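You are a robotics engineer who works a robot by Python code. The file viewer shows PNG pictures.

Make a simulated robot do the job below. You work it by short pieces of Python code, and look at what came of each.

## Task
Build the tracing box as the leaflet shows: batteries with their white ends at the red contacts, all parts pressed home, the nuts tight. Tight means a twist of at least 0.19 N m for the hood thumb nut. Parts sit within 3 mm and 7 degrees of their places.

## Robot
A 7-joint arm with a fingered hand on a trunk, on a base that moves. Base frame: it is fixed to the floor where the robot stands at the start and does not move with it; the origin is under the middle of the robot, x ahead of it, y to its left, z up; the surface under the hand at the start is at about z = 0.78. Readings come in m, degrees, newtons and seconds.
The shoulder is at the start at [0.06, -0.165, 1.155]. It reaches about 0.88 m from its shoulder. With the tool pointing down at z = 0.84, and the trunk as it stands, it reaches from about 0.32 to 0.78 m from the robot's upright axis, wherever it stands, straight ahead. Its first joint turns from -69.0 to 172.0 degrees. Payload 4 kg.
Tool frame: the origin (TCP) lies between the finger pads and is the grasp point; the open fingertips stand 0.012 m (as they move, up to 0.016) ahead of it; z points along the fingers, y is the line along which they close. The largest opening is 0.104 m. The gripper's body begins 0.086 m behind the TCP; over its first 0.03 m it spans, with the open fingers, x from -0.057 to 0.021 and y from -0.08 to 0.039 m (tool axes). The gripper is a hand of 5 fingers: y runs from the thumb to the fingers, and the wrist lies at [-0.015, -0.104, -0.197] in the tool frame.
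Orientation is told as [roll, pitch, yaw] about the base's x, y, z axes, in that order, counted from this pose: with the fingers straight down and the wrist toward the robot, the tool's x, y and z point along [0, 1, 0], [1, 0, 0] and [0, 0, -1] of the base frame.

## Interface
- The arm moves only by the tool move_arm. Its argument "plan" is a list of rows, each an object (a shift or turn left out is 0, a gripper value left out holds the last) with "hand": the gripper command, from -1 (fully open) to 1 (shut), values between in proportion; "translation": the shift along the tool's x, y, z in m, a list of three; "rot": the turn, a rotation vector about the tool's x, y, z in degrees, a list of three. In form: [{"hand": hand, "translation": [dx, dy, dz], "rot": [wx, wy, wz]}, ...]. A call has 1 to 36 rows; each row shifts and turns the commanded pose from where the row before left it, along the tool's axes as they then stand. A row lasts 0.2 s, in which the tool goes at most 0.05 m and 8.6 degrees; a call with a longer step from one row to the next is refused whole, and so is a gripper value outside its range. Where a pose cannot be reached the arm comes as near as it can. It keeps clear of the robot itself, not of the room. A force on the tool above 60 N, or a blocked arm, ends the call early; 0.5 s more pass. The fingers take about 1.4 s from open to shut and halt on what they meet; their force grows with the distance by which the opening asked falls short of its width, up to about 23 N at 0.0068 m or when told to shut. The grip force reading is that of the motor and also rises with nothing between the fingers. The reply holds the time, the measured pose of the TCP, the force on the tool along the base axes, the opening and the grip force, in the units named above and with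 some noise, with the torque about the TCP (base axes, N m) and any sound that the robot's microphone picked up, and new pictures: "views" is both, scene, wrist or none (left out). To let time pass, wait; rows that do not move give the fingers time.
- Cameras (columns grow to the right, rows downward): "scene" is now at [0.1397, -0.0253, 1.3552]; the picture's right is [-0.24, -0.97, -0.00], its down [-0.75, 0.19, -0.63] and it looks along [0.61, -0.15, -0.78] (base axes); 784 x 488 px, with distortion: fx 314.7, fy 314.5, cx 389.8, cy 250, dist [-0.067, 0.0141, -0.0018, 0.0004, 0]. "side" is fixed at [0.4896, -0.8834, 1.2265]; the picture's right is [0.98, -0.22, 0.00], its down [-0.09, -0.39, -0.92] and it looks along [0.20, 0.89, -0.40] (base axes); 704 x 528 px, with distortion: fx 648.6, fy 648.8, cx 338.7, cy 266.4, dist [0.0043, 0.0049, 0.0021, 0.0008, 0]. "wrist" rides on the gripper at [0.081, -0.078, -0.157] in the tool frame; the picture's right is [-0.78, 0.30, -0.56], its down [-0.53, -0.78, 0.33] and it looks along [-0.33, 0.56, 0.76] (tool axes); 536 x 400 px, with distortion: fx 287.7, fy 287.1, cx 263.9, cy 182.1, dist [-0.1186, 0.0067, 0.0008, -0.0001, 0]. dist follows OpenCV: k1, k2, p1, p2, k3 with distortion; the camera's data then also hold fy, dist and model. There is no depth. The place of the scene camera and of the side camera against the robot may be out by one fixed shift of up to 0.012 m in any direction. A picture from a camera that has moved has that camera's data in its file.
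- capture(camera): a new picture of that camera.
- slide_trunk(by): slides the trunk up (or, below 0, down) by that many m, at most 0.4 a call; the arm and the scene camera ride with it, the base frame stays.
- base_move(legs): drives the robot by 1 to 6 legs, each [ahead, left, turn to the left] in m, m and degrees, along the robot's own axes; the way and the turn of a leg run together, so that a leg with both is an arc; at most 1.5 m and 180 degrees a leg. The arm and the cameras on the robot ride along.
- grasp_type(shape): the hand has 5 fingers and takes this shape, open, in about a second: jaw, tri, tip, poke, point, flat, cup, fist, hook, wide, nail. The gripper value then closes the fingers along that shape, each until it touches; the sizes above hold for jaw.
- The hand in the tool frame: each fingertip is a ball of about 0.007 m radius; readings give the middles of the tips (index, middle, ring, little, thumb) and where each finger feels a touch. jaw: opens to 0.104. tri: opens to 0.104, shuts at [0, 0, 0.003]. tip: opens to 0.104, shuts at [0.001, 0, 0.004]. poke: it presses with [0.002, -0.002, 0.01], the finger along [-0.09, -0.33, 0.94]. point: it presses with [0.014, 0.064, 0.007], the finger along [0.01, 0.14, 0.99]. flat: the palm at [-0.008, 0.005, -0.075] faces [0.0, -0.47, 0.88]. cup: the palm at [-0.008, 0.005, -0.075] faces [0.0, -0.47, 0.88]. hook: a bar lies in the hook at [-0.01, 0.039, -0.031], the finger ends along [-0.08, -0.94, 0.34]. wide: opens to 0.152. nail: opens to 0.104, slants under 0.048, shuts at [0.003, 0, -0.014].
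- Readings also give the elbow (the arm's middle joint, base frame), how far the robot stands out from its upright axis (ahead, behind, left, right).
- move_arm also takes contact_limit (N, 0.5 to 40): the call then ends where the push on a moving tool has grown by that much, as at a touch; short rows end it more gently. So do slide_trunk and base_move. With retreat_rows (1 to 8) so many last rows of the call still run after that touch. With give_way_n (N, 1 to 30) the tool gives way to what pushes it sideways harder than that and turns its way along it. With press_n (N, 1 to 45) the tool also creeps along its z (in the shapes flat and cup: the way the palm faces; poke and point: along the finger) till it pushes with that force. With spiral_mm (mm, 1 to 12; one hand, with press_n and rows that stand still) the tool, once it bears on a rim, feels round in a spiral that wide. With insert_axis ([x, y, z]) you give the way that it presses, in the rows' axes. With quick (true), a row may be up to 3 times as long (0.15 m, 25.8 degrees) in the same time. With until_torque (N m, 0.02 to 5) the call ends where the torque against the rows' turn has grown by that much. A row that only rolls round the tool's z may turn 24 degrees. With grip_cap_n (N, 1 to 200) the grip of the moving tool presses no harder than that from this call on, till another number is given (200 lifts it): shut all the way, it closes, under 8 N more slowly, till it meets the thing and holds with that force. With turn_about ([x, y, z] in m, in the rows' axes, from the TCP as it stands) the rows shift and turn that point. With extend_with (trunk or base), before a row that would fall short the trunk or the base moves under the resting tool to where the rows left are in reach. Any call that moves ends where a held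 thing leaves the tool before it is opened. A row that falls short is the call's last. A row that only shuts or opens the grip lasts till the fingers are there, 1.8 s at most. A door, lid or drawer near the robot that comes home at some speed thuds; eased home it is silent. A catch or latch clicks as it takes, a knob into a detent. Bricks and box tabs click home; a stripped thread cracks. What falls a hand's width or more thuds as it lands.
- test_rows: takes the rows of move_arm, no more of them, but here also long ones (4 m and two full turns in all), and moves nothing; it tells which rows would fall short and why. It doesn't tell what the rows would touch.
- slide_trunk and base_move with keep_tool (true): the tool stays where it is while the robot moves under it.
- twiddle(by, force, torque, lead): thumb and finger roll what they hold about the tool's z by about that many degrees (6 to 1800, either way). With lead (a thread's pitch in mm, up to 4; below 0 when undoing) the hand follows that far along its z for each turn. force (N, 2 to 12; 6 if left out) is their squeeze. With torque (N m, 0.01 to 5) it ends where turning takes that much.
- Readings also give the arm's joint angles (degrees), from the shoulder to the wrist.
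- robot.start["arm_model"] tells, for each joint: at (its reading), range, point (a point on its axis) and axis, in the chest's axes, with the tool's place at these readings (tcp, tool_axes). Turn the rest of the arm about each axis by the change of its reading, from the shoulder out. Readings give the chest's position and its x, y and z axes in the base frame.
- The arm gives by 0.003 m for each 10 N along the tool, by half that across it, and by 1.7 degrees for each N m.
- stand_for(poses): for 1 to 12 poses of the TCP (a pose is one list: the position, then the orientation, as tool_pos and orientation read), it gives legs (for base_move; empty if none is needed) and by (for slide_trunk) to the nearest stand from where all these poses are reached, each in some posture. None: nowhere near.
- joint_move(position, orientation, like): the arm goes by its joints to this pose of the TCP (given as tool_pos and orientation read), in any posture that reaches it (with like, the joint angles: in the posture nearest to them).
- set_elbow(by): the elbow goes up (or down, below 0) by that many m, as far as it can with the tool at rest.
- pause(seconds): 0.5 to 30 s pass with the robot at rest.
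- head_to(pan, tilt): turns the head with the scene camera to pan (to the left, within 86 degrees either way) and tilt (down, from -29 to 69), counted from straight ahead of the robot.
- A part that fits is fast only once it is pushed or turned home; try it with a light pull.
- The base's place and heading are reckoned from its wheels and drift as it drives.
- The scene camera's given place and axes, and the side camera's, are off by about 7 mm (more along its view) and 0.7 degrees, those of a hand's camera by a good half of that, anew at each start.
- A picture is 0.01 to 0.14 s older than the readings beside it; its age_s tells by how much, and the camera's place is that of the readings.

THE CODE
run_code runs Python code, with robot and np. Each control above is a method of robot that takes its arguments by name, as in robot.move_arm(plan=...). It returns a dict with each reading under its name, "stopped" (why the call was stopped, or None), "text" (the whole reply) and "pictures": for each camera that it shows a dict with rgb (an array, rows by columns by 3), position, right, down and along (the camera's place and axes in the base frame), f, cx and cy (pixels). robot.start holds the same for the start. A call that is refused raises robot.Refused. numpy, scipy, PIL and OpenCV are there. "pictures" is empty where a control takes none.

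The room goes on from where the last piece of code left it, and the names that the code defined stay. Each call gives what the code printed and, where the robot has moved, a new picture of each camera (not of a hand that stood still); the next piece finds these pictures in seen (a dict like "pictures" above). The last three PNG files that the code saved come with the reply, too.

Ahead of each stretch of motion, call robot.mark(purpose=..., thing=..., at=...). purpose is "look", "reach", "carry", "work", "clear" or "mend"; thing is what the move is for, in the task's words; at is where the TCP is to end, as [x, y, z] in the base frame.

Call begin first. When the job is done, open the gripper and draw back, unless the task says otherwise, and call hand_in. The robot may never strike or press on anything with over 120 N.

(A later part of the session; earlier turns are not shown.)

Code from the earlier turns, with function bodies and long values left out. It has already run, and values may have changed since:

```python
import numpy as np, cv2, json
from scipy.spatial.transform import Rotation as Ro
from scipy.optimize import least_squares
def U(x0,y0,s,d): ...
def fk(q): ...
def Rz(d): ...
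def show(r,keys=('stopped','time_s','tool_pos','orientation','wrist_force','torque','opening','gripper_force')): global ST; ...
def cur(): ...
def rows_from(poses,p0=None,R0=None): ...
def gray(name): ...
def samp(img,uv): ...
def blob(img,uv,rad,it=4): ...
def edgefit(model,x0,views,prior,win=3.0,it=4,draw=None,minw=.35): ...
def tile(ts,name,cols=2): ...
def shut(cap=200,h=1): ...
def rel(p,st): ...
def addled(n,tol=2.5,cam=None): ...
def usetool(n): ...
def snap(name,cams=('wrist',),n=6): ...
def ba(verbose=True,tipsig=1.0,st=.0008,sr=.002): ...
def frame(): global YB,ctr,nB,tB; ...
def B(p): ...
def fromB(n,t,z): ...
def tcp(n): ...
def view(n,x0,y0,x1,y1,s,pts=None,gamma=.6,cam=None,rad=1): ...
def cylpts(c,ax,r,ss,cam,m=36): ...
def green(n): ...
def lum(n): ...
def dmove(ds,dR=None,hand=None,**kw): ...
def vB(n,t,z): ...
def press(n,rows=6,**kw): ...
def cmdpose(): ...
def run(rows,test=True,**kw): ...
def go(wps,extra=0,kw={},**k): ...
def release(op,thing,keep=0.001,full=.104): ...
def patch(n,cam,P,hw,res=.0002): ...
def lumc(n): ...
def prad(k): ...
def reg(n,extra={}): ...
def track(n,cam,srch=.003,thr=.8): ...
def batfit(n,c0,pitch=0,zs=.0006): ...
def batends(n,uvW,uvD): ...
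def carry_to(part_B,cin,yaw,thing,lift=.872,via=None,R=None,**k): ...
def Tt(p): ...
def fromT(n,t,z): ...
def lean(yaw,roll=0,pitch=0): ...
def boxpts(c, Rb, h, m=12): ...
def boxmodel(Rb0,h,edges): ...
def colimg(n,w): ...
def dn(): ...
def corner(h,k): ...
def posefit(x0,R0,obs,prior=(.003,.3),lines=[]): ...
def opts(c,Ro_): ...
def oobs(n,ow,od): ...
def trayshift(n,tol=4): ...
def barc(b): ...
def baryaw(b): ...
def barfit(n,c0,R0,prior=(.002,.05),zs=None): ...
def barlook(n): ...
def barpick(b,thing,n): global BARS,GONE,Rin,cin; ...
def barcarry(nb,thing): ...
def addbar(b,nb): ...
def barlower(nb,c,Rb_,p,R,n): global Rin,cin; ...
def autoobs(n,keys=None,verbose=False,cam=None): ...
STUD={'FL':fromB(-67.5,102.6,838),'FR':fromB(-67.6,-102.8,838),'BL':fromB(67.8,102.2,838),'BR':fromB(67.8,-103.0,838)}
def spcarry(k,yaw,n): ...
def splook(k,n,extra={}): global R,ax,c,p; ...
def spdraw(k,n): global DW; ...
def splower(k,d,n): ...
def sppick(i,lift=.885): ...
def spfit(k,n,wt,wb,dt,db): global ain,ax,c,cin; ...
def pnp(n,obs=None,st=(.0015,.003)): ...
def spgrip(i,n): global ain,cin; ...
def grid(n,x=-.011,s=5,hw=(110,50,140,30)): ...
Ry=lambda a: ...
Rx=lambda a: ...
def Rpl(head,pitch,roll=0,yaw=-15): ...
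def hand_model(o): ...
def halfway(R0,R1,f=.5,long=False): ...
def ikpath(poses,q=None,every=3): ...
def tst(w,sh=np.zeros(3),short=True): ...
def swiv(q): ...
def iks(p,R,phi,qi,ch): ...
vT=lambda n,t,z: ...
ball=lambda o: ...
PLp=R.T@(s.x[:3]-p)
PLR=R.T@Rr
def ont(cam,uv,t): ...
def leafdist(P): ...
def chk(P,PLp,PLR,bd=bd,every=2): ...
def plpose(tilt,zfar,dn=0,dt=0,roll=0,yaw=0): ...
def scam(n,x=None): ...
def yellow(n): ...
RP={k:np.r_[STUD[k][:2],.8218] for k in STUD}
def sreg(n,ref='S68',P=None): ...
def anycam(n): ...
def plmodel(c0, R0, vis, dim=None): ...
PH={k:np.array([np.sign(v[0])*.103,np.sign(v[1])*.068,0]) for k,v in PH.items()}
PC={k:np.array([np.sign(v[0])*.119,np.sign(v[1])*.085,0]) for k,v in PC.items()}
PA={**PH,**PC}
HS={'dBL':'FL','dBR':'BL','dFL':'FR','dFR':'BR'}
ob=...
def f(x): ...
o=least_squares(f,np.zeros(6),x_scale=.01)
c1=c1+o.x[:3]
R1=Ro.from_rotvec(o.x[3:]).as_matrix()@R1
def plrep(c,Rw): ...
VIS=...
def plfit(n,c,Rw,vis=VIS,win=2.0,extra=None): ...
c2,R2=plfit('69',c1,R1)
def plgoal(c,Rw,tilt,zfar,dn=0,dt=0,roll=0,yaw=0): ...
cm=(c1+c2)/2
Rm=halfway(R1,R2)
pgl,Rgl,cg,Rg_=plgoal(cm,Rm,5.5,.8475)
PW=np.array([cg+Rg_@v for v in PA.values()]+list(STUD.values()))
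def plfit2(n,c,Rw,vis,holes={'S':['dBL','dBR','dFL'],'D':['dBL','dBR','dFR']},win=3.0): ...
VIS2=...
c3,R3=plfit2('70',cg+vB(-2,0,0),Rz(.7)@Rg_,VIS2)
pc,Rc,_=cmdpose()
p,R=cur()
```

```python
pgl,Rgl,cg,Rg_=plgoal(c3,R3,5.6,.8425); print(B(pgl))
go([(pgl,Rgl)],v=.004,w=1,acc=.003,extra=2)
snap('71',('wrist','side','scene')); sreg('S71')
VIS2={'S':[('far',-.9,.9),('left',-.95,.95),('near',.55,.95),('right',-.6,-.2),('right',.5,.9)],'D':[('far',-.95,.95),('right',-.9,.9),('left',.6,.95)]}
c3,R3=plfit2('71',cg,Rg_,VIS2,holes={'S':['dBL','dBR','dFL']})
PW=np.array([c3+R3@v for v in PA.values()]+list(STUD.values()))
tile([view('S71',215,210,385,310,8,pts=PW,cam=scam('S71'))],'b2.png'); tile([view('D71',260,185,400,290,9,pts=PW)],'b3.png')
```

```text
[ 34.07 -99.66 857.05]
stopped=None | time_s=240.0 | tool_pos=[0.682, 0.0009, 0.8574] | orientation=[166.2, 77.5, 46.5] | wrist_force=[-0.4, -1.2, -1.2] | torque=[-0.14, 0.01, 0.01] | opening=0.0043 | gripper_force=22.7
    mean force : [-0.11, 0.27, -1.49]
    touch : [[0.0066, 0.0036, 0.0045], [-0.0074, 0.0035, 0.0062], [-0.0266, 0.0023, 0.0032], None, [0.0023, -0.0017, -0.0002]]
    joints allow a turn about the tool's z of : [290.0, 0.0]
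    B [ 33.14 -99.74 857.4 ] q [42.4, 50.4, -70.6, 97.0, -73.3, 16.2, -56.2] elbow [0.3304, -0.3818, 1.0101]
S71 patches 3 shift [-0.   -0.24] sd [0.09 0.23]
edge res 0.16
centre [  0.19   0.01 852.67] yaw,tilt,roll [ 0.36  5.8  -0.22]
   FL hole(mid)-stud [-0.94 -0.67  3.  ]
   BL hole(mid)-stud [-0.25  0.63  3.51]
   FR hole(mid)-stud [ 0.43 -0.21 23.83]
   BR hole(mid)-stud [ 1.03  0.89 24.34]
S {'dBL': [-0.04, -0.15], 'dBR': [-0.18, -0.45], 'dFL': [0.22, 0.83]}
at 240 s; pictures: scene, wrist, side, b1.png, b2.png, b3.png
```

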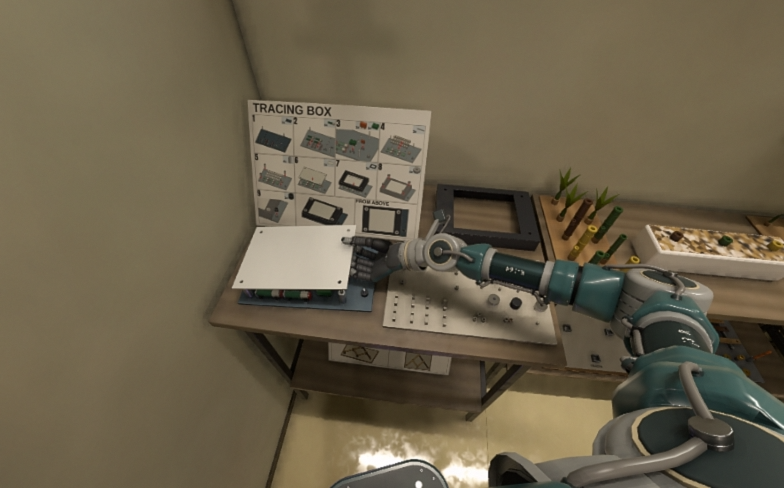

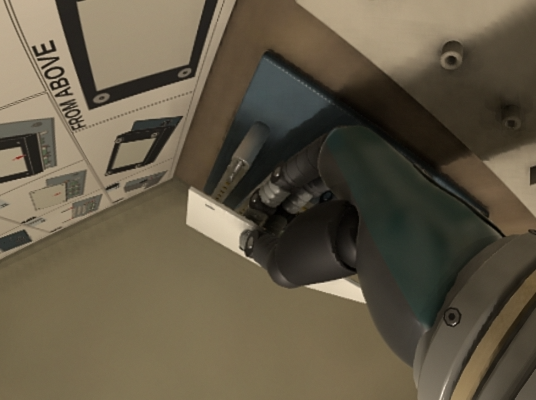

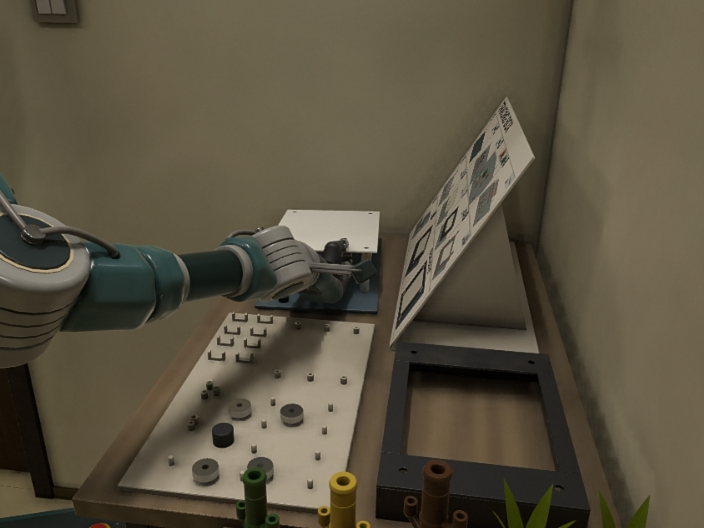

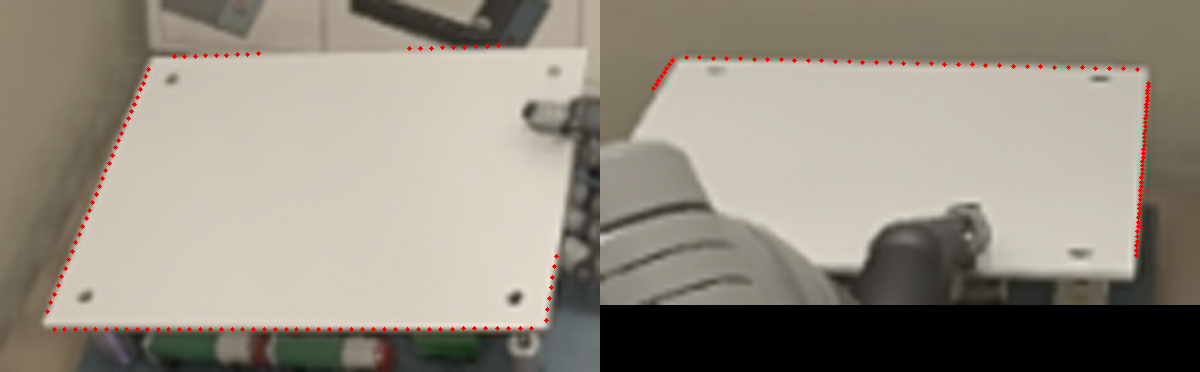

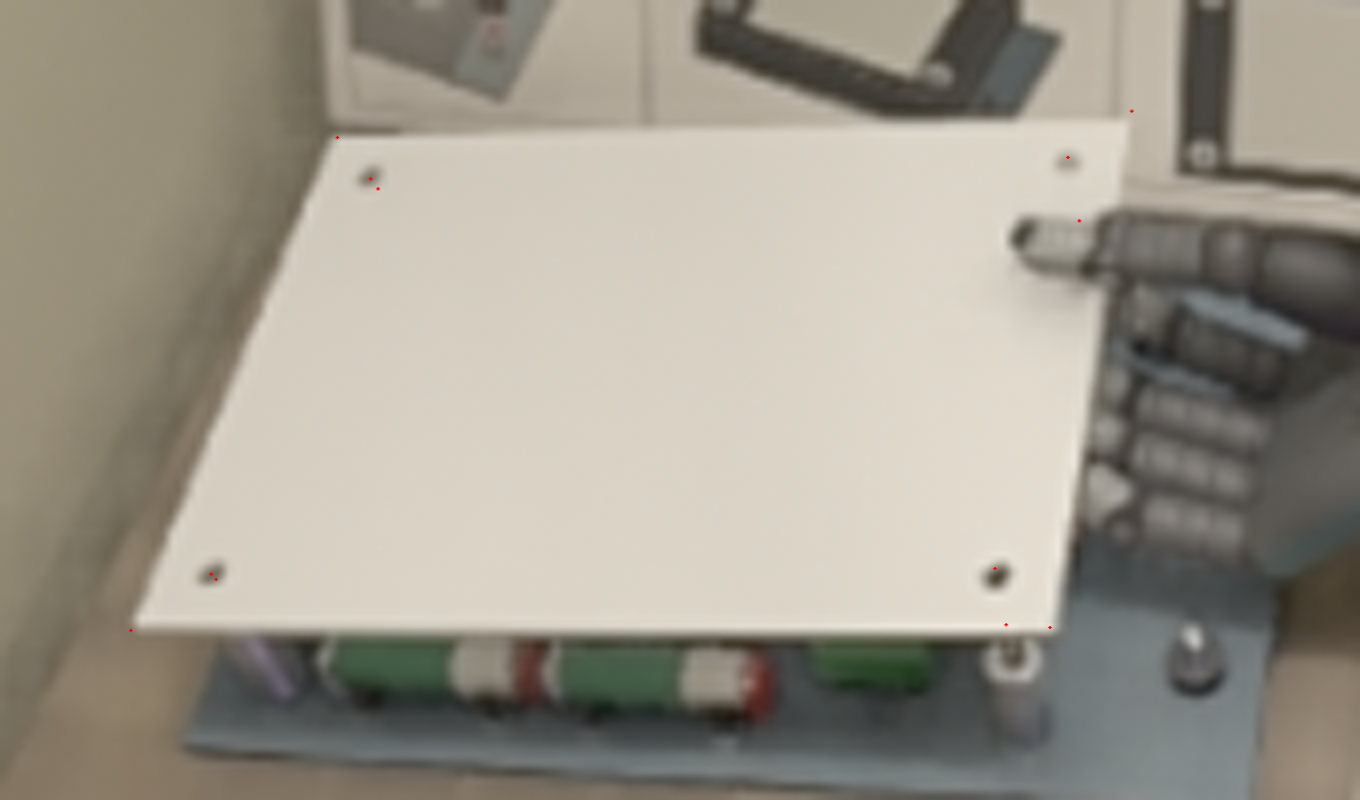

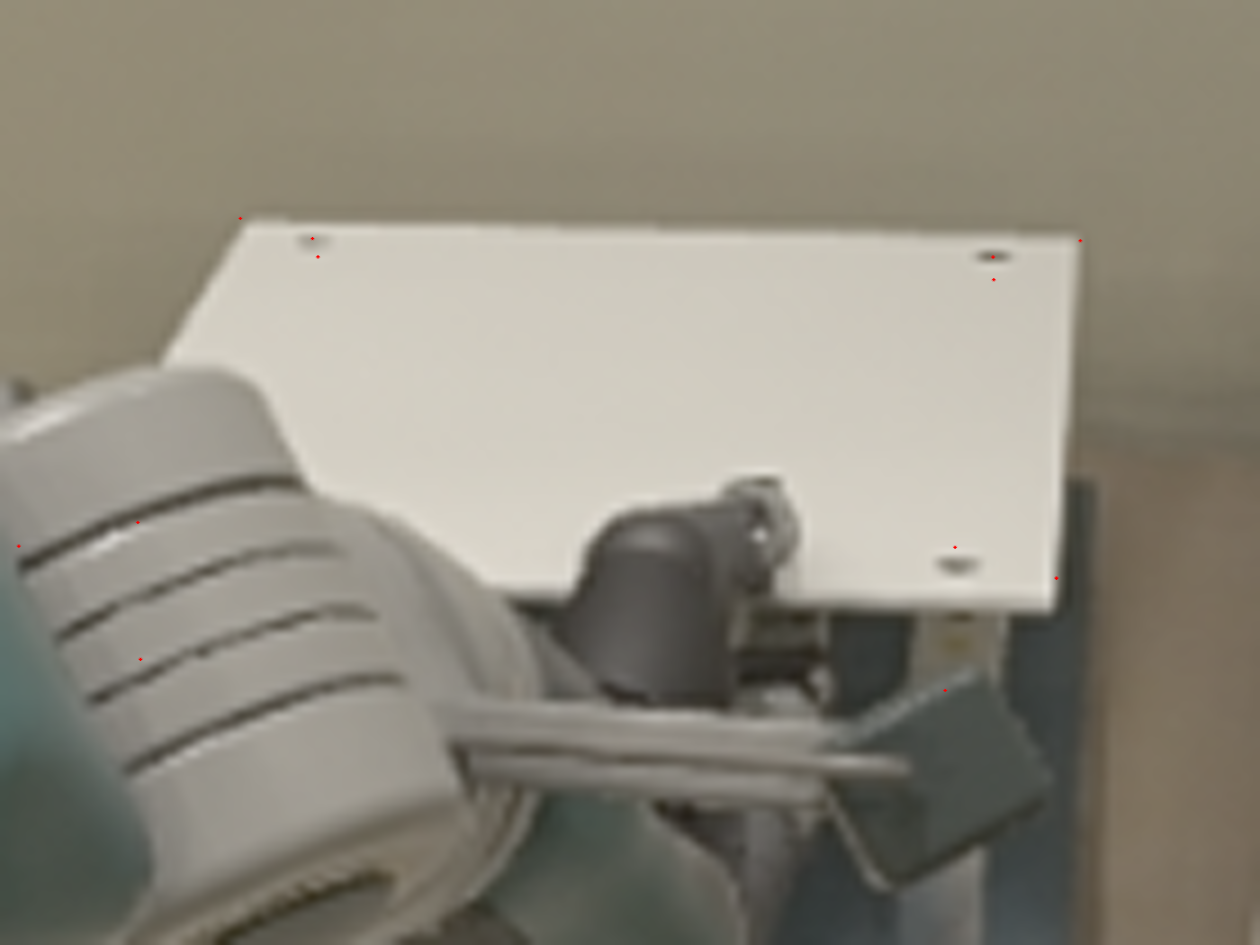

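```python
def hole(n,uv,rx=3.,ry=2.):
    G=gray(n); uv=np.array(uv,float); g=np.mgrid[-1:1:25j,-1:1:25j].reshape(2,-1).T; g=g[np.linalg.norm(g,axis=1)<=1]*[rx,ry]
    for _ in range(6):
        v=-samp(G,uv+g); lo=np.percentile(v,35); v=np.clip(v-lo-.2*(v.max()-lo),0,None); uv=uv+(g*v[:,None]).sum(0)/v.sum()
    return uv
def holefit(n,c,Rw,ob,pr=(.003,.02)):
    ob={k+n:{h:hole(k+n,uv,*((2.8,2.8) if k=='S' else (3.2,1.4))) for h,uv in d.items()} for k,d in ob.items()}
    def f(x):
        Q=Ro.from_rotvec(x[3:]).as_matrix()@Rw
        return np.r_[np.concatenate([(anycam(m).proj(c+x[:3]+Q@(PH[h]-[0,0,.001 if m[0]=='S' else .0003]))[0]-uv)/.2 for m in ob for h,uv in ob[m].items()]),x[:3]/pr[0],x[3:]/pr[1]]
    o=least_squares(f,np.zeros(6),x_scale=.001); print((o.fun[:-6]*.2).round(2)); c=c+o.x[:3]; Rw=Ro.from_rotvec(o.x[3:]).as_matrix()@Rw; plrep(c,Rw); return c,Rw
c4,R4=holefit('71',c3,R3,{'S':U(215,210,8,dict(dBL=(212,574),dBR=(370,177),dFR=(1067,160),dFL=(996,576))),'D':U(260,185,9,dict(dBL=(313,241),dBR=(993,257),dFR=(957,565)))})
VIS3={'S':[('far',-.9,.9),('left',-.95,.95),('near',.55,.95),('right',-.6,-.2),('right',.5,.9)],'D':[('far',-.95,.95),('right',-.9,.9),('left',.6,.95),('near',-.9,-.55)]}
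c5,R5=plfit('71',c4,R4,VIS3,2.)
```

```text
[ 0.03  0.13 -0.03  0.25  0.12  0.28  0.06 -0.03  0.16 -0.09  0.11 -0.1   0.09 -0.16]
centre [  0.57   0.22 851.04] yaw,tilt,roll [ 0.42  4.9  -0.53]
   FL hole(mid)-stud [-0.67 -0.4   2.62]
   BL hole(mid)-stud [0.02 1.11 3.88]
   FR hole(mid)-stud [ 0.94 -0.24 20.22]
   BR hole(mid)-stud [ 1.53  1.07 21.48]
edge res 0.18
centre [  0.22  -0.14 852.24] yaw,tilt,roll [0.37 5.52 0.11]
   FL hole(mid)-stud [-0.95 -0.75  3.47]
   BL hole(mid)-stud [-0.25  0.51  3.21]
   FR hole(mid)-stud [ 0.49 -0.39 23.27]
   BR hole(mid)-stud [ 1.09  0.67 23.01]
at 240 s; pictures: b1.png
```

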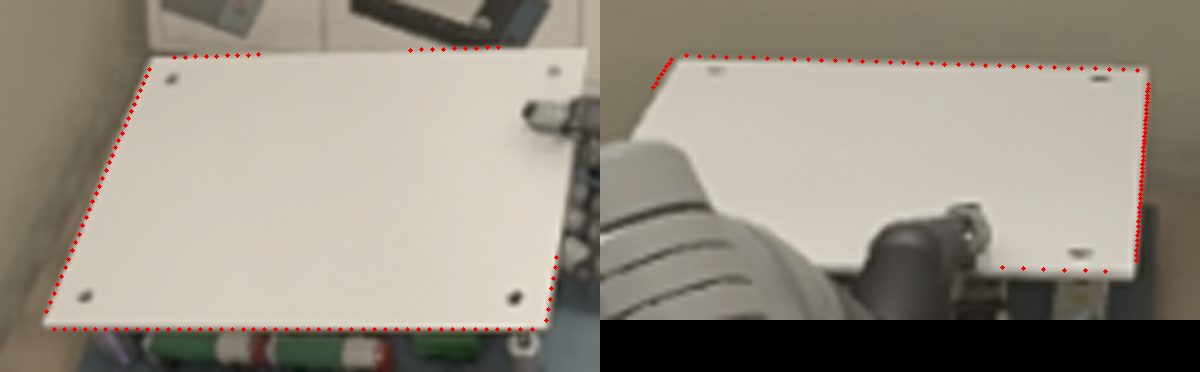

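```python
pc,Rc,_=cmdpose()
def plseq(c,Rw,steps):
    pc,Rc,_=cmdpose(); out=[]
    for st in steps:
        tilt,zfar=st[:2]; dn,dt=(st[2:4] if len(st)>2 else (0,0))
        Rg_=Rz(YB+90)@Ry(tilt); far=(STUD['FL']+STUD['BL'])/2+vB(dn,dt,0); far[2]=zfar
        cg=far-Rg_@np.array([.103,0,-.001])-[0,0,.001]; Q=Rg_@Rw.T; out.append((cg+Q@(pc-c),Q@Rc,None))
    return rows_from(out,pc,Rc),cg,Rg_
rows,cg,Rg_=plseq(c4,R4,[(4.9,.8415,0,.1),(4.9,.840,0,.1),(5.0,.8385,0,.1),(5.2,.837,0,.1),(5.5,.835,0,.1),(6,.833,0,.1),(6.5,.831,0,.1)])
run(rows+[{'translation':[0,0,0]}]*3)
snap('72',('wrist','side','scene')); sreg('S72')
PW=np.array([cg+Rg_@v for v in PA.values()]+list(STUD.values()))
tile([view('S72',215,210,385,310,8,pts=PW,cam=scam('S72'))],'b2.png'); tile([view('D72',260,185,400,290,9,pts=PW)],'b3.png')
```

```text
stopped=None | time_s=242.1 | tool_pos=[0.6814, 0.0015, 0.8508] | orientation=[166.0, 79.2, 45.9] | wrist_force=[0.3, 0.9, -1.5] | torque=[-0.17, 0.0, 0.03] | opening=0.0043 | gripper_force=23.4
    mean force : [-0.16, -0.14, -0.87]
    touch : [[0.0072, 0.0028, 0.0037], [-0.008, 0.0024, 0.0067], [-0.0275, 0.0019, 0.0024], None, [0.0026, -0.0009, -0.0002]]
    joints allow a turn about the tool's z of : [360.0, 0.0]
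    B [ 32.39 -99.35 850.8 ] q [45.0, 50.8, -74.2, 97.2, -77.1, 15.2, -50.6] elbow [0.3331, -0.3835, 1.0195]
S72 patches 3 shift [-0.   -0.24] sd [0.08 0.21]
at 242 s; pictures: scene, wrist, side, b2.png, b3.png
```

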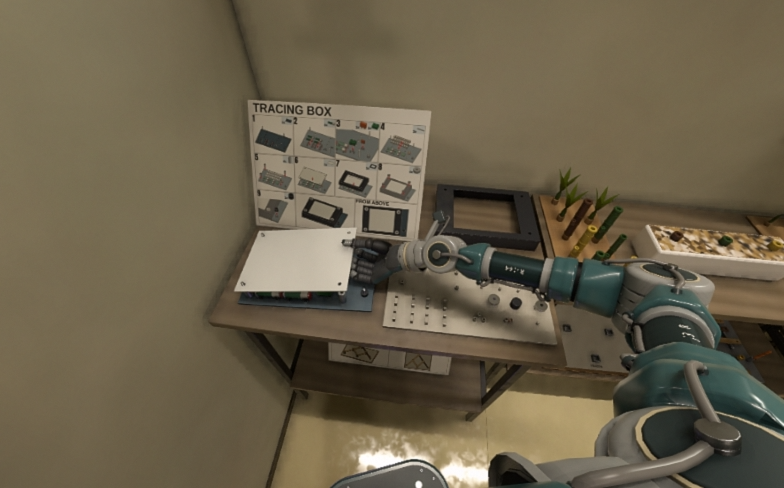

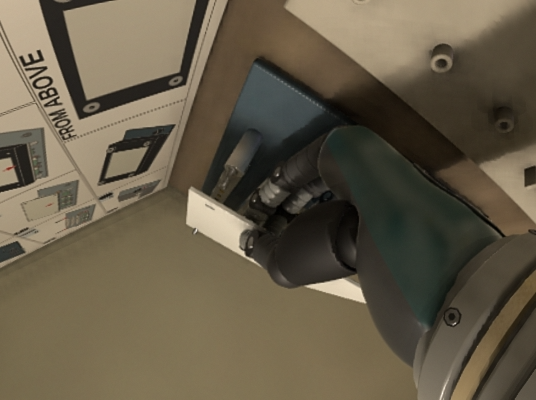

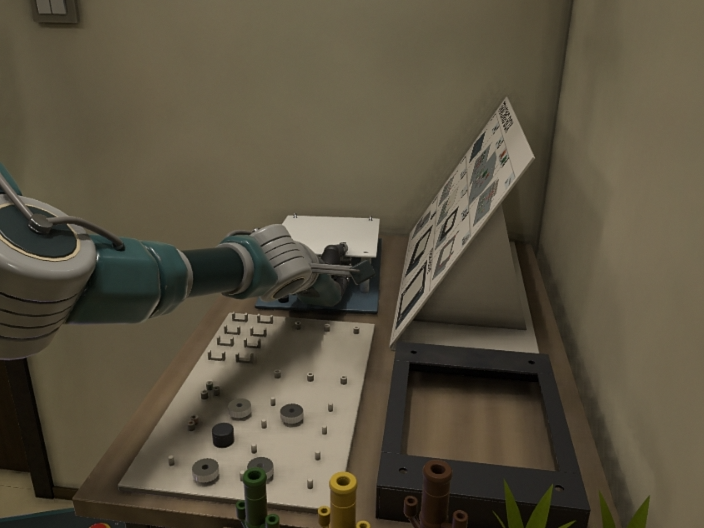

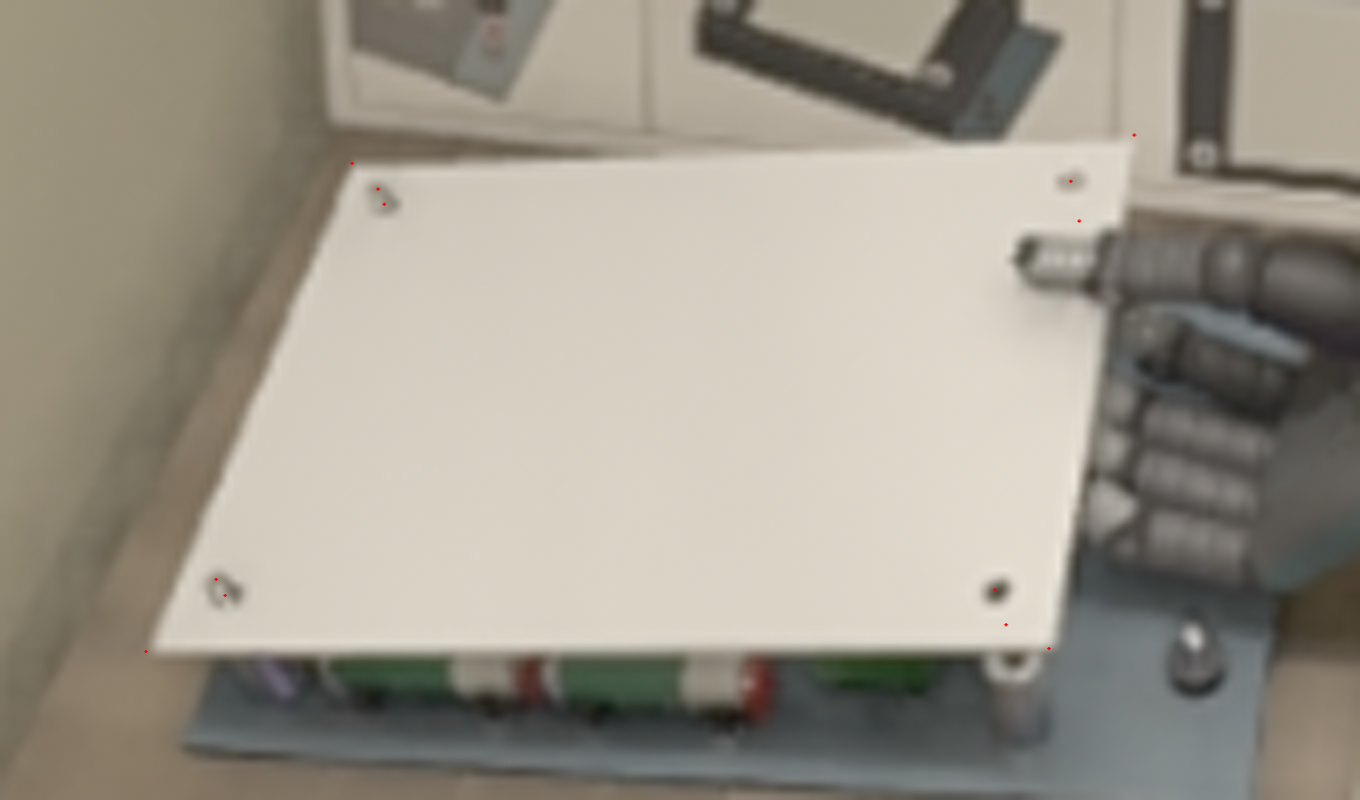

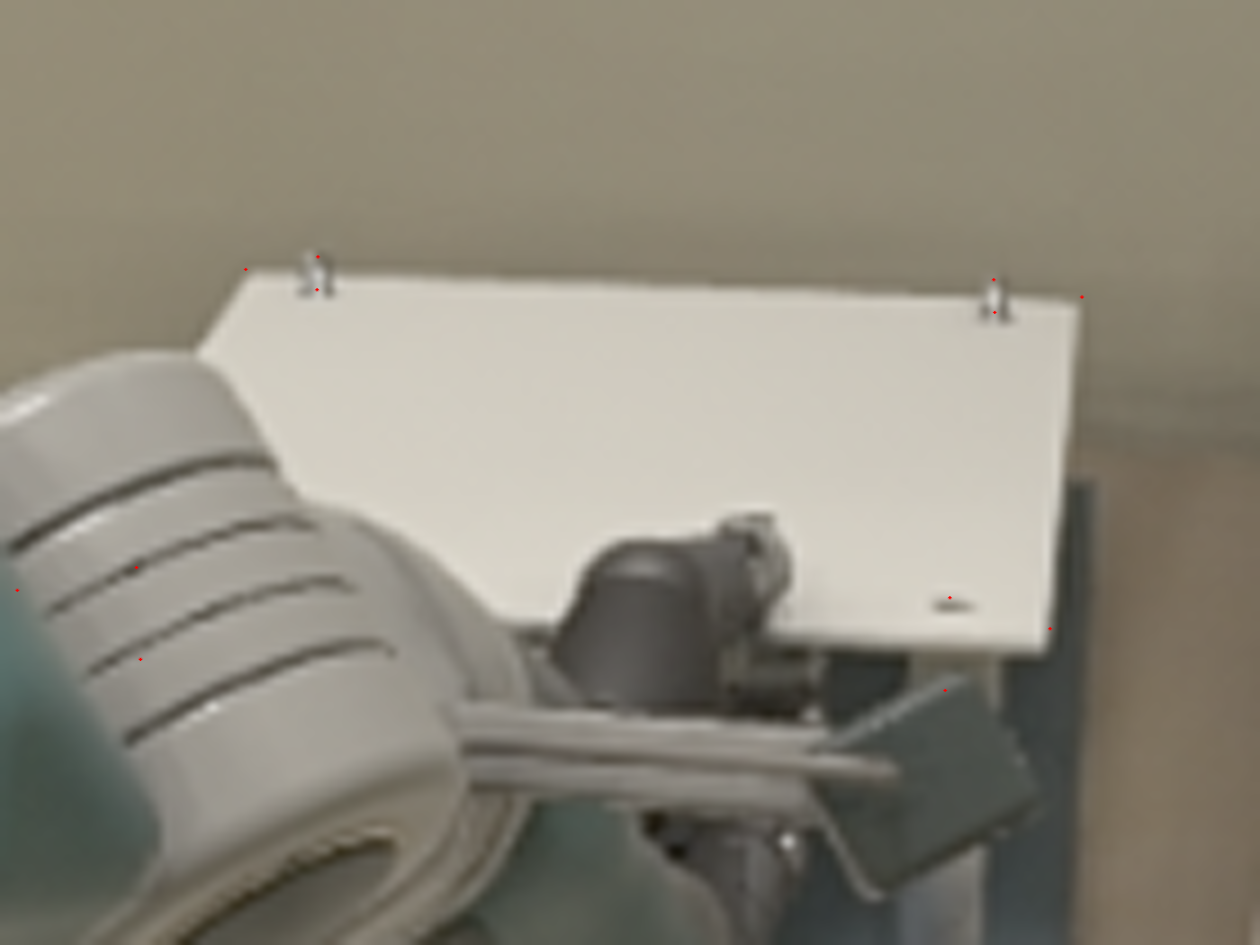

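```python
def nearfit(n,c,Rw,ob):
    ob={k+n:{h:hole(k+n,uv,*((2.8,2.8) if k=='S' else (3.2,1.4))) for h,uv in d.items()} for k,d in ob.items()}
    v={'S'+n:[('far',-.9,.9),('right',-.6,-.2),('right',.5,.9)],'D'+n:[('far',-.7,.7),('right',-.9,.9)]}
    x,e=edgefit(plmodel(c,Rw,v),[0]*6,[(k,anycam(k),gray(k),1) for k in v],[.003]*3+[.03]*3,win=2.5); ce=c+x[:3]; Re=Ro.from_rotvec(x[3:]).as_matrix()@Rw
    far=np.array([ce+Re@PH[k] for k in('dBL','dBR')])
    def f(x):
        Q=Ro.from_rotvec(x[3:]).as_matrix()@Re; cc=ce+x[:3]; fr=np.array([cc+Q@PH[k] for k in('dBL','dBR')])
        return np.r_[np.concatenate([(anycam(m).proj(cc+Q@(PH[h]-[0,0,.001 if m[0]=='S' else .0003]))[0]-uv)/.2 for m in ob for h,uv in ob[m].items()]),((fr-far)/.0007).ravel(),((fr-np.array([STUD['FL'],STUD['BL']]))[:,:2]/.0006).ravel()]
    o=least_squares(f,np.zeros(6),x_scale=.001); print((o.fun[:-10]*.2).round(2)); c=ce+o.x[:3]; Rw=Ro.from_rotvec(o.x[3:]).as_matrix()@Re; plrep(c,Rw); return c,Rw
c4,R4=nearfit('72',cg,Rg_,{'S':U(215,210,8,dict(dFR=(1071,181),dFL=(997,590))),'D':U(260,185,9,dict(dFR=(952,606)))})
pc,Rc,_=cmdpose(); print(B(pc),np.degrees(np.arcsin(-Rc[2,2])),(R4.T@(pc-c4)*1e3).round(1))
for k,(v,r_) in hand_model(.003).items():
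    q=pc+[0,0,-.009]+Ro.from_rotvec(-vB(1000,0,0)*np.radians(20)).as_matrix()@Rc@v; print(k,B(q).round(0),round((q[2]-r_)*1e3),end=' | ')
```

```text
[ 0.09  0.34  0.07 -0.04  0.07 -0.16]
centre [  0.25   0.04 841.87] yaw,tilt,roll [0.18 6.53 0.24]
   FL hole(mid)-stud [-0.57 -0.52 -8.56]
   BL hole(mid)-stud [ 0.13  0.23 -9.12]
   FR hole(mid)-stud [ 0.16  0.22 14.86]
   BR hole(mid)-stud [ 0.76  0.77 14.31]
[ 32.83 -99.59 851.06] -10.194197953969008 [-100.1  -32.3   -2.1]
i [ 40. -98. 834.] 827 | iD [  40. -109.  820.] 813 | iP [  35. -138.  809.] 800 | iM [  24. -184.  825.] 814 | m [ 24. -95. 832.] 825 | mD [  23. -106.  818.] 811 | mP [  19. -134.  807.] 798 | mM [   7. -180.  823.] 812 | r [  7. -96. 830.] 823 | rD [   6. -108.  818.] 810 | rP [   2. -133.  810.] 800 | rM [  -8. -176.  825.] 814 | l [ -10. -106.  828.] 821 | lD [ -12. -120.  820.] 812 | lP [ -14. -132.  816.] 807 | lM [ -24. -172.  831.] 820 | t [ 33. -95. 851.] 844 | tD [  27. -114.  865.] 857 | cam [  71. -252.  954.] 924 | wr [ -33. -267.  974.] 924 |
at 242 s; pictures: scene, wrist, side
```

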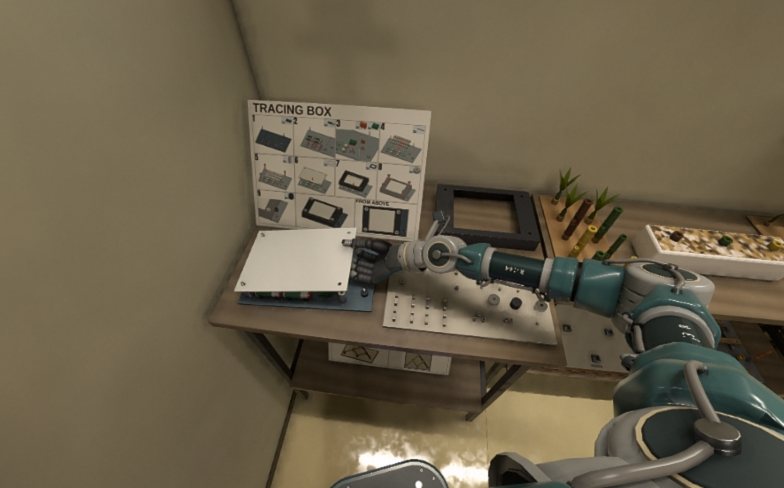

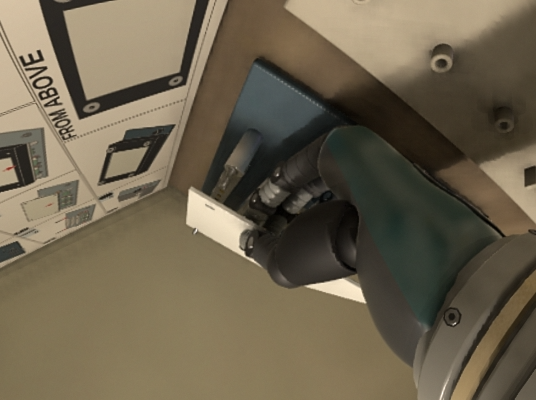

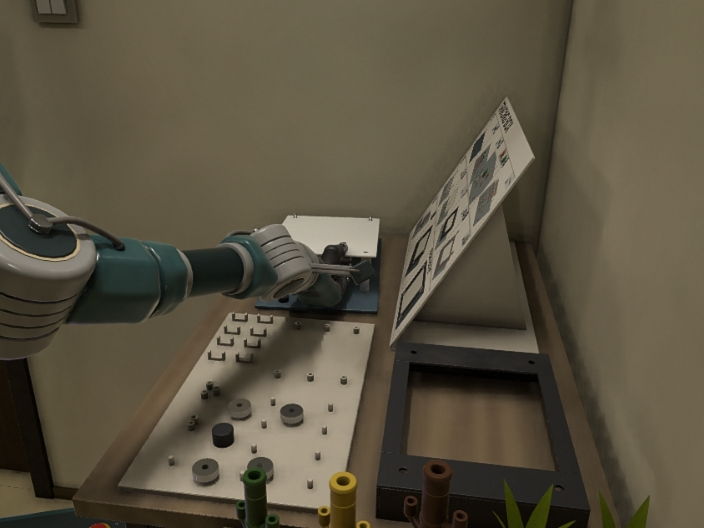

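```python
def pinchmove(steps,mid=np.array([0,.001,.003])):
    """steps: cumulative (dn,dt,dz mm, pitch-down deg[,hand]) of the pinch"""
    pc,Rc,_=cmdpose(); m=pc+Rc@mid; out=[]
    for s in steps:
        Rk=Ro.from_rotvec(-vB(1000,0,0)*np.radians(s[3])).as_matrix()@Rc; out.append((m+vB(*s[:3])-Rk@mid,Rk,s[4] if len(s)>4 else None))
    return rows_from(out,pc,Rc)
rows=pinchmove([(-.4*u,-.6*u,-11*u,19*u) for u in (.06,.18,.33,.5,.67,.82,.94,1)])
run(rows+[{'translation':[0,0,0]}]*3,grip_cap_n=10); print(ST['fingertips'])
snap('73',('wrist','side','scene')); sreg('S73')
Rg_=Rz(YB+90)@Ry(5.); cg=fromB(0,0,833.5)
PW=np.array([cg+Rg_@v for v in PA.values()]+list(STUD.values()))
tile([view('S73',215,210,385,310,8,pts=PW,cam=scam('S73'))],'b2.png'); tile([view('D73',260,185,400,290,9,pts=PW)],'b3.png'); tile([view('W73',160,140,330,290,7,pts=PW)],'b1.png')
```

```text
stopped=None | time_s=244.4 | tool_pos=[0.681, 0.0014, 0.8412] | orientation=[39.1, 79.4, -80.3] | wrist_force=[-0.2, 0.0, -0.9] | torque=[-0.02, 0.02, -0.03] | opening=0.0047 | gripper_force=10.1
    mean force : [0.4, 0.46, -0.98]
    touch : [[0.0059, 0.0038, 0.0031], [-0.0102, 0.0022, 0.0022], [-0.0261, 0.0001, 0.0005], None, [0.0008, -0.0004, 0.0013]]
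    joints allow a turn about the tool's z of : [260.0, -30.0]
    B [ 32.04 -99.56 841.2 ] q [62.0, 50.3, -88.7, 102.6, -113.6, 29.4, -8.1] elbow [0.3761, -0.381, 1.0659]
[[0.0067, 0.008, 0.0048], [-0.0104, 0.0082, 0.0028], [-0.0269, 0.0069, 0.0013], [-0.043, 0.0108, -0.013], [0.0008, -0.0056, 0.0013]]
S73 patches 3 shift [ 0.02 -0.2 ] sd [0.08 0.12]
at 244 s; pictures: scene, wrist, side, b2.png, b3.png, b1.png
```

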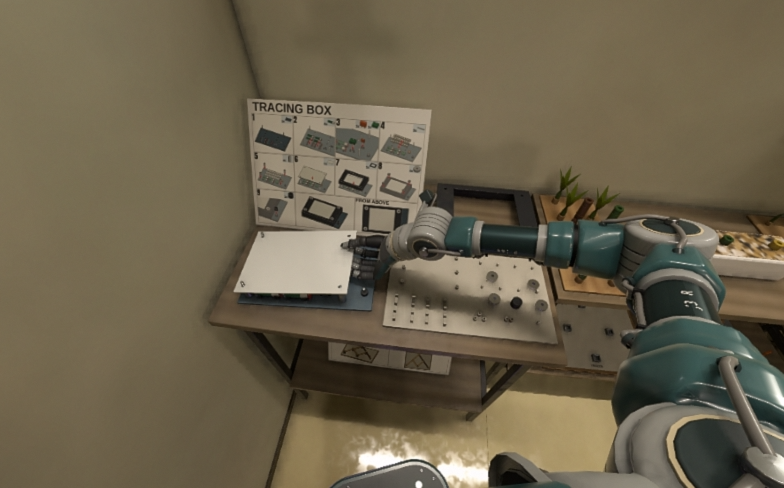

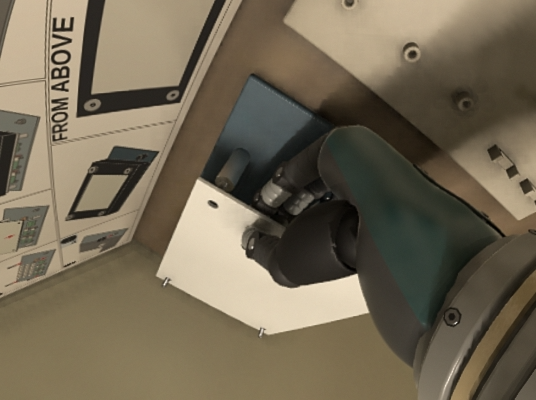

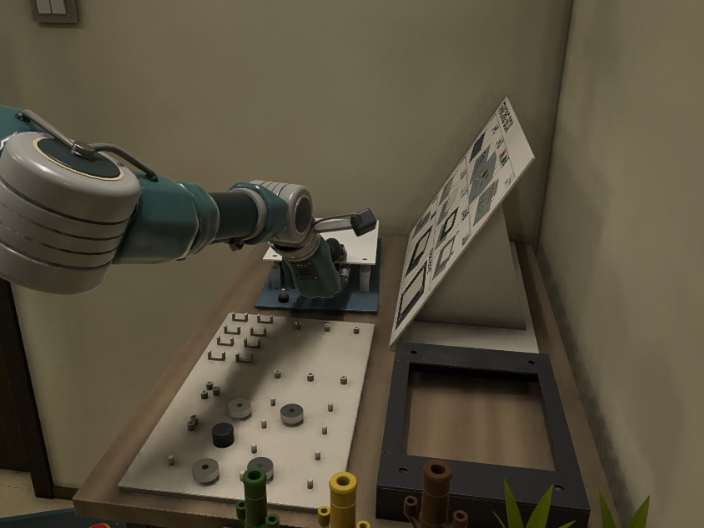

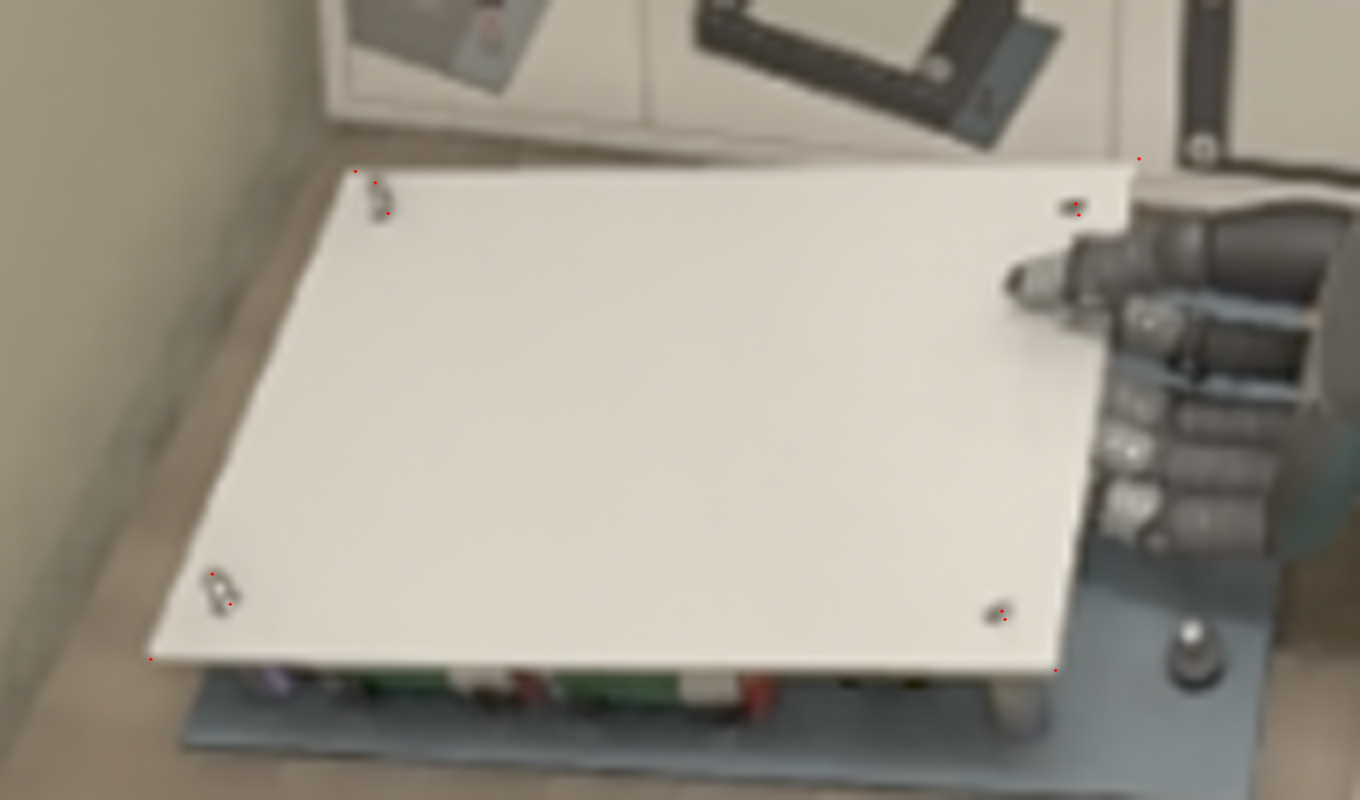

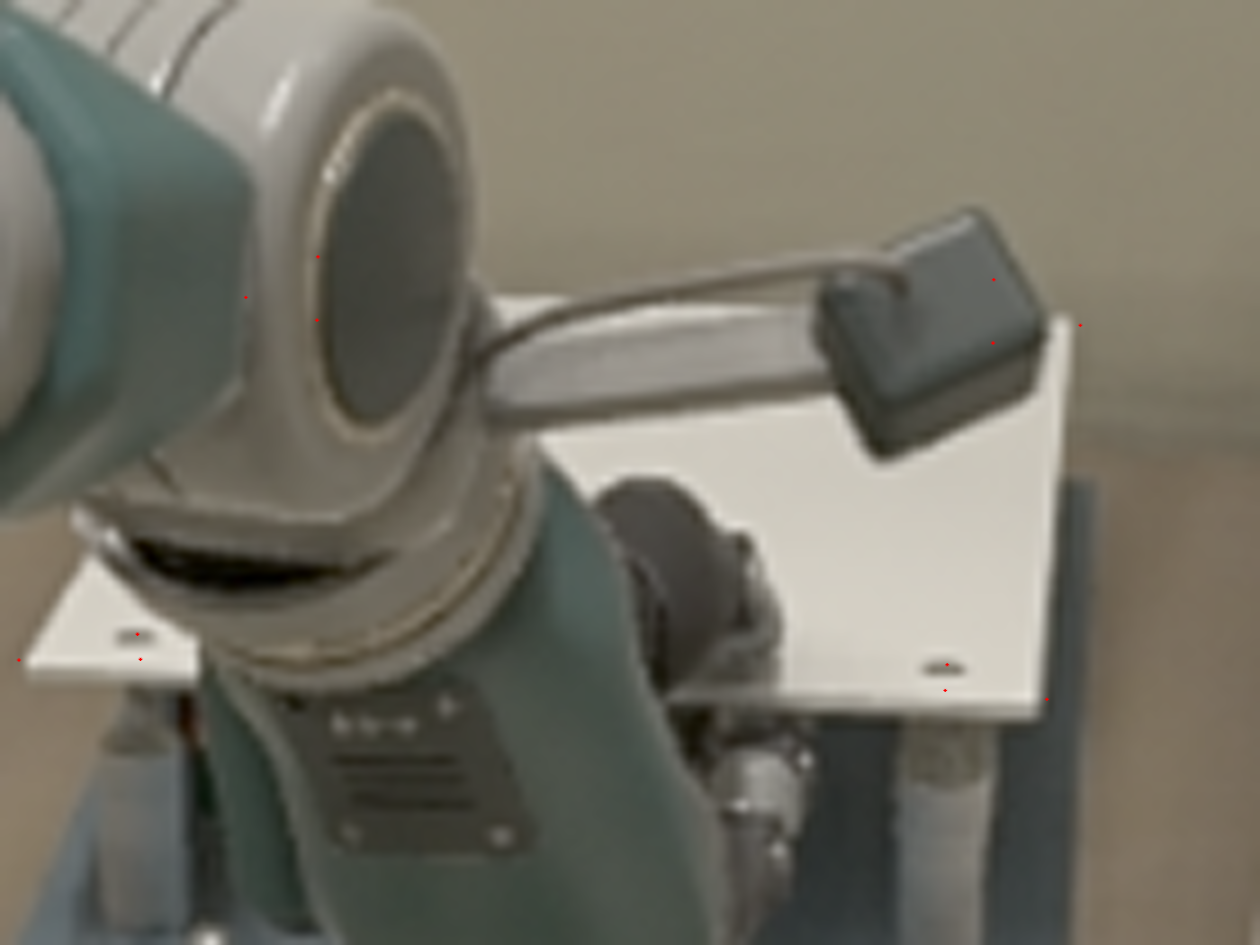

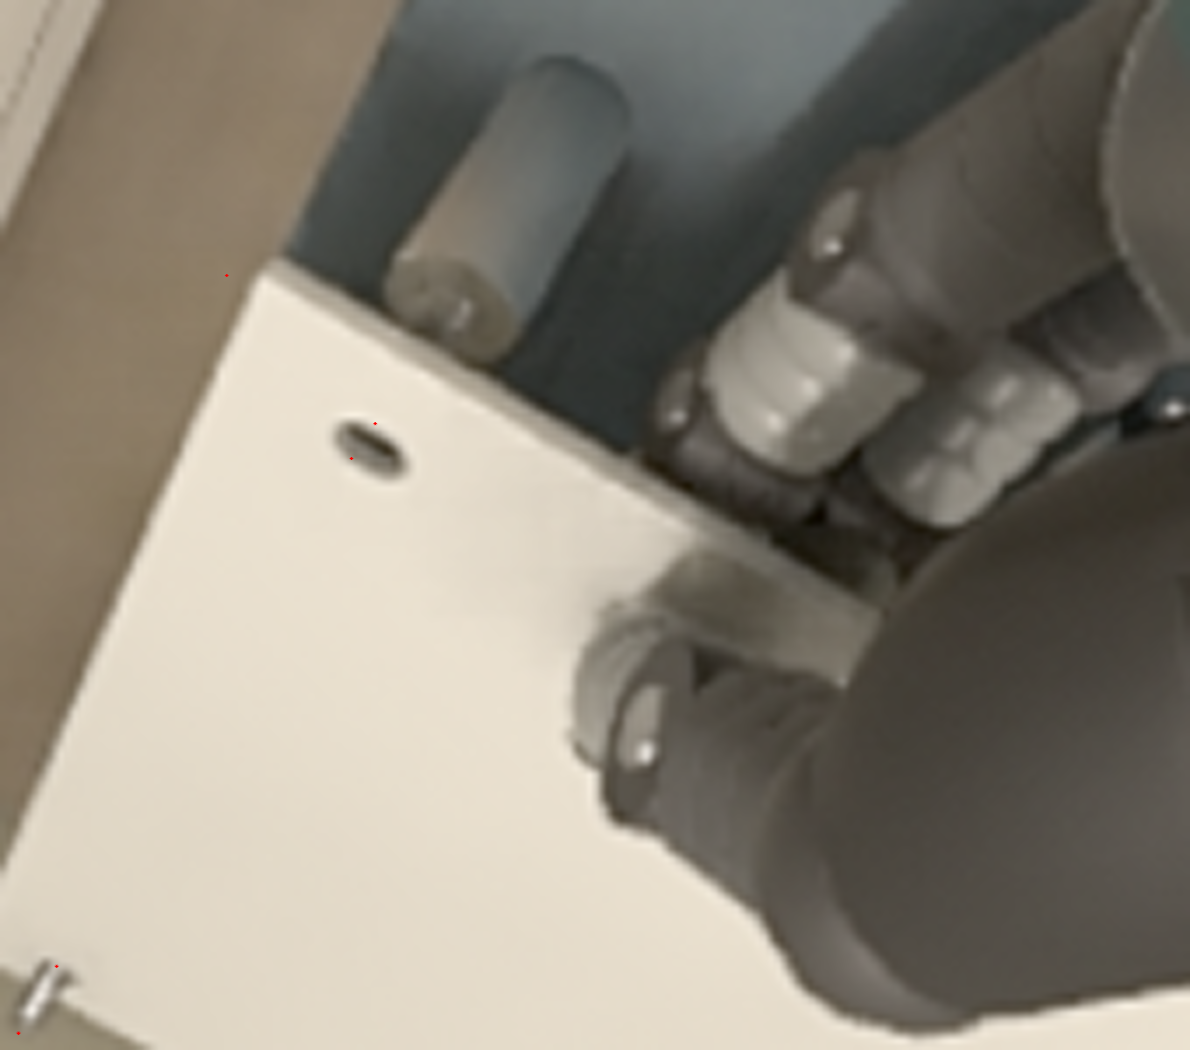

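```python
rows=pinchmove([(.4,-.7,-.7,.5),(.4,-.8,-2,1.5),(.4,-.9,-3.5,3),(.4,-1,-5,5),(.4,-1.1,-7,7),(.4,-1.2,-8.5,9)])
run(rows+[{'translation':[0,0,0]}]*3); print(ST['fingertips'])
snap('74',('wrist','side','scene')); sreg('S74')
tile([view('S74',215,210,385,310,6),view('D74',250,205,390,310,6),view('W74',140,140,330,350,4)],'b1.png')
```

```text
stopped=None | time_s=246.9 | tool_pos=[0.6812, -0.0005, 0.8344] | orientation=[27.1, 70.9, -92.1] | wrist_force=[-0.3, 0.5, -1.4] | torque=[0.01, -0.01, 0.01] | opening=0.0058 | gripper_force=9.7
    mean force : [0.3, 0.23, -0.79]
    touch : [[0.0051, 0.0036, 0.003], [-0.0098, 0.0018, 0.0016], [-0.0271, -0.0005, -0.001], None, [-0.0001, -0.0005, 0.002]]
    joints allow a turn about the tool's z of : [290.0, -30.0]
    B [  32.79 -101.31  834.4 ] q [64.9, 48.0, -89.5, 103.0, -117.5, 40.1, -3.9] elbow [0.3881, -0.3706, 1.071]
[[0.0048, 0.0095, 0.0038], [-0.0104, 0.0082, 0.0028], [-0.0278, 0.0063, 0.0009], [-0.043, 0.0108, -0.013], [0.0008, -0.0056, 0.0013]]
S74 patches 3 shift [ 0.04 -0.17] sd [0.02 0.14]
at 247 s; pictures: scene, wrist, side, b1.png
```

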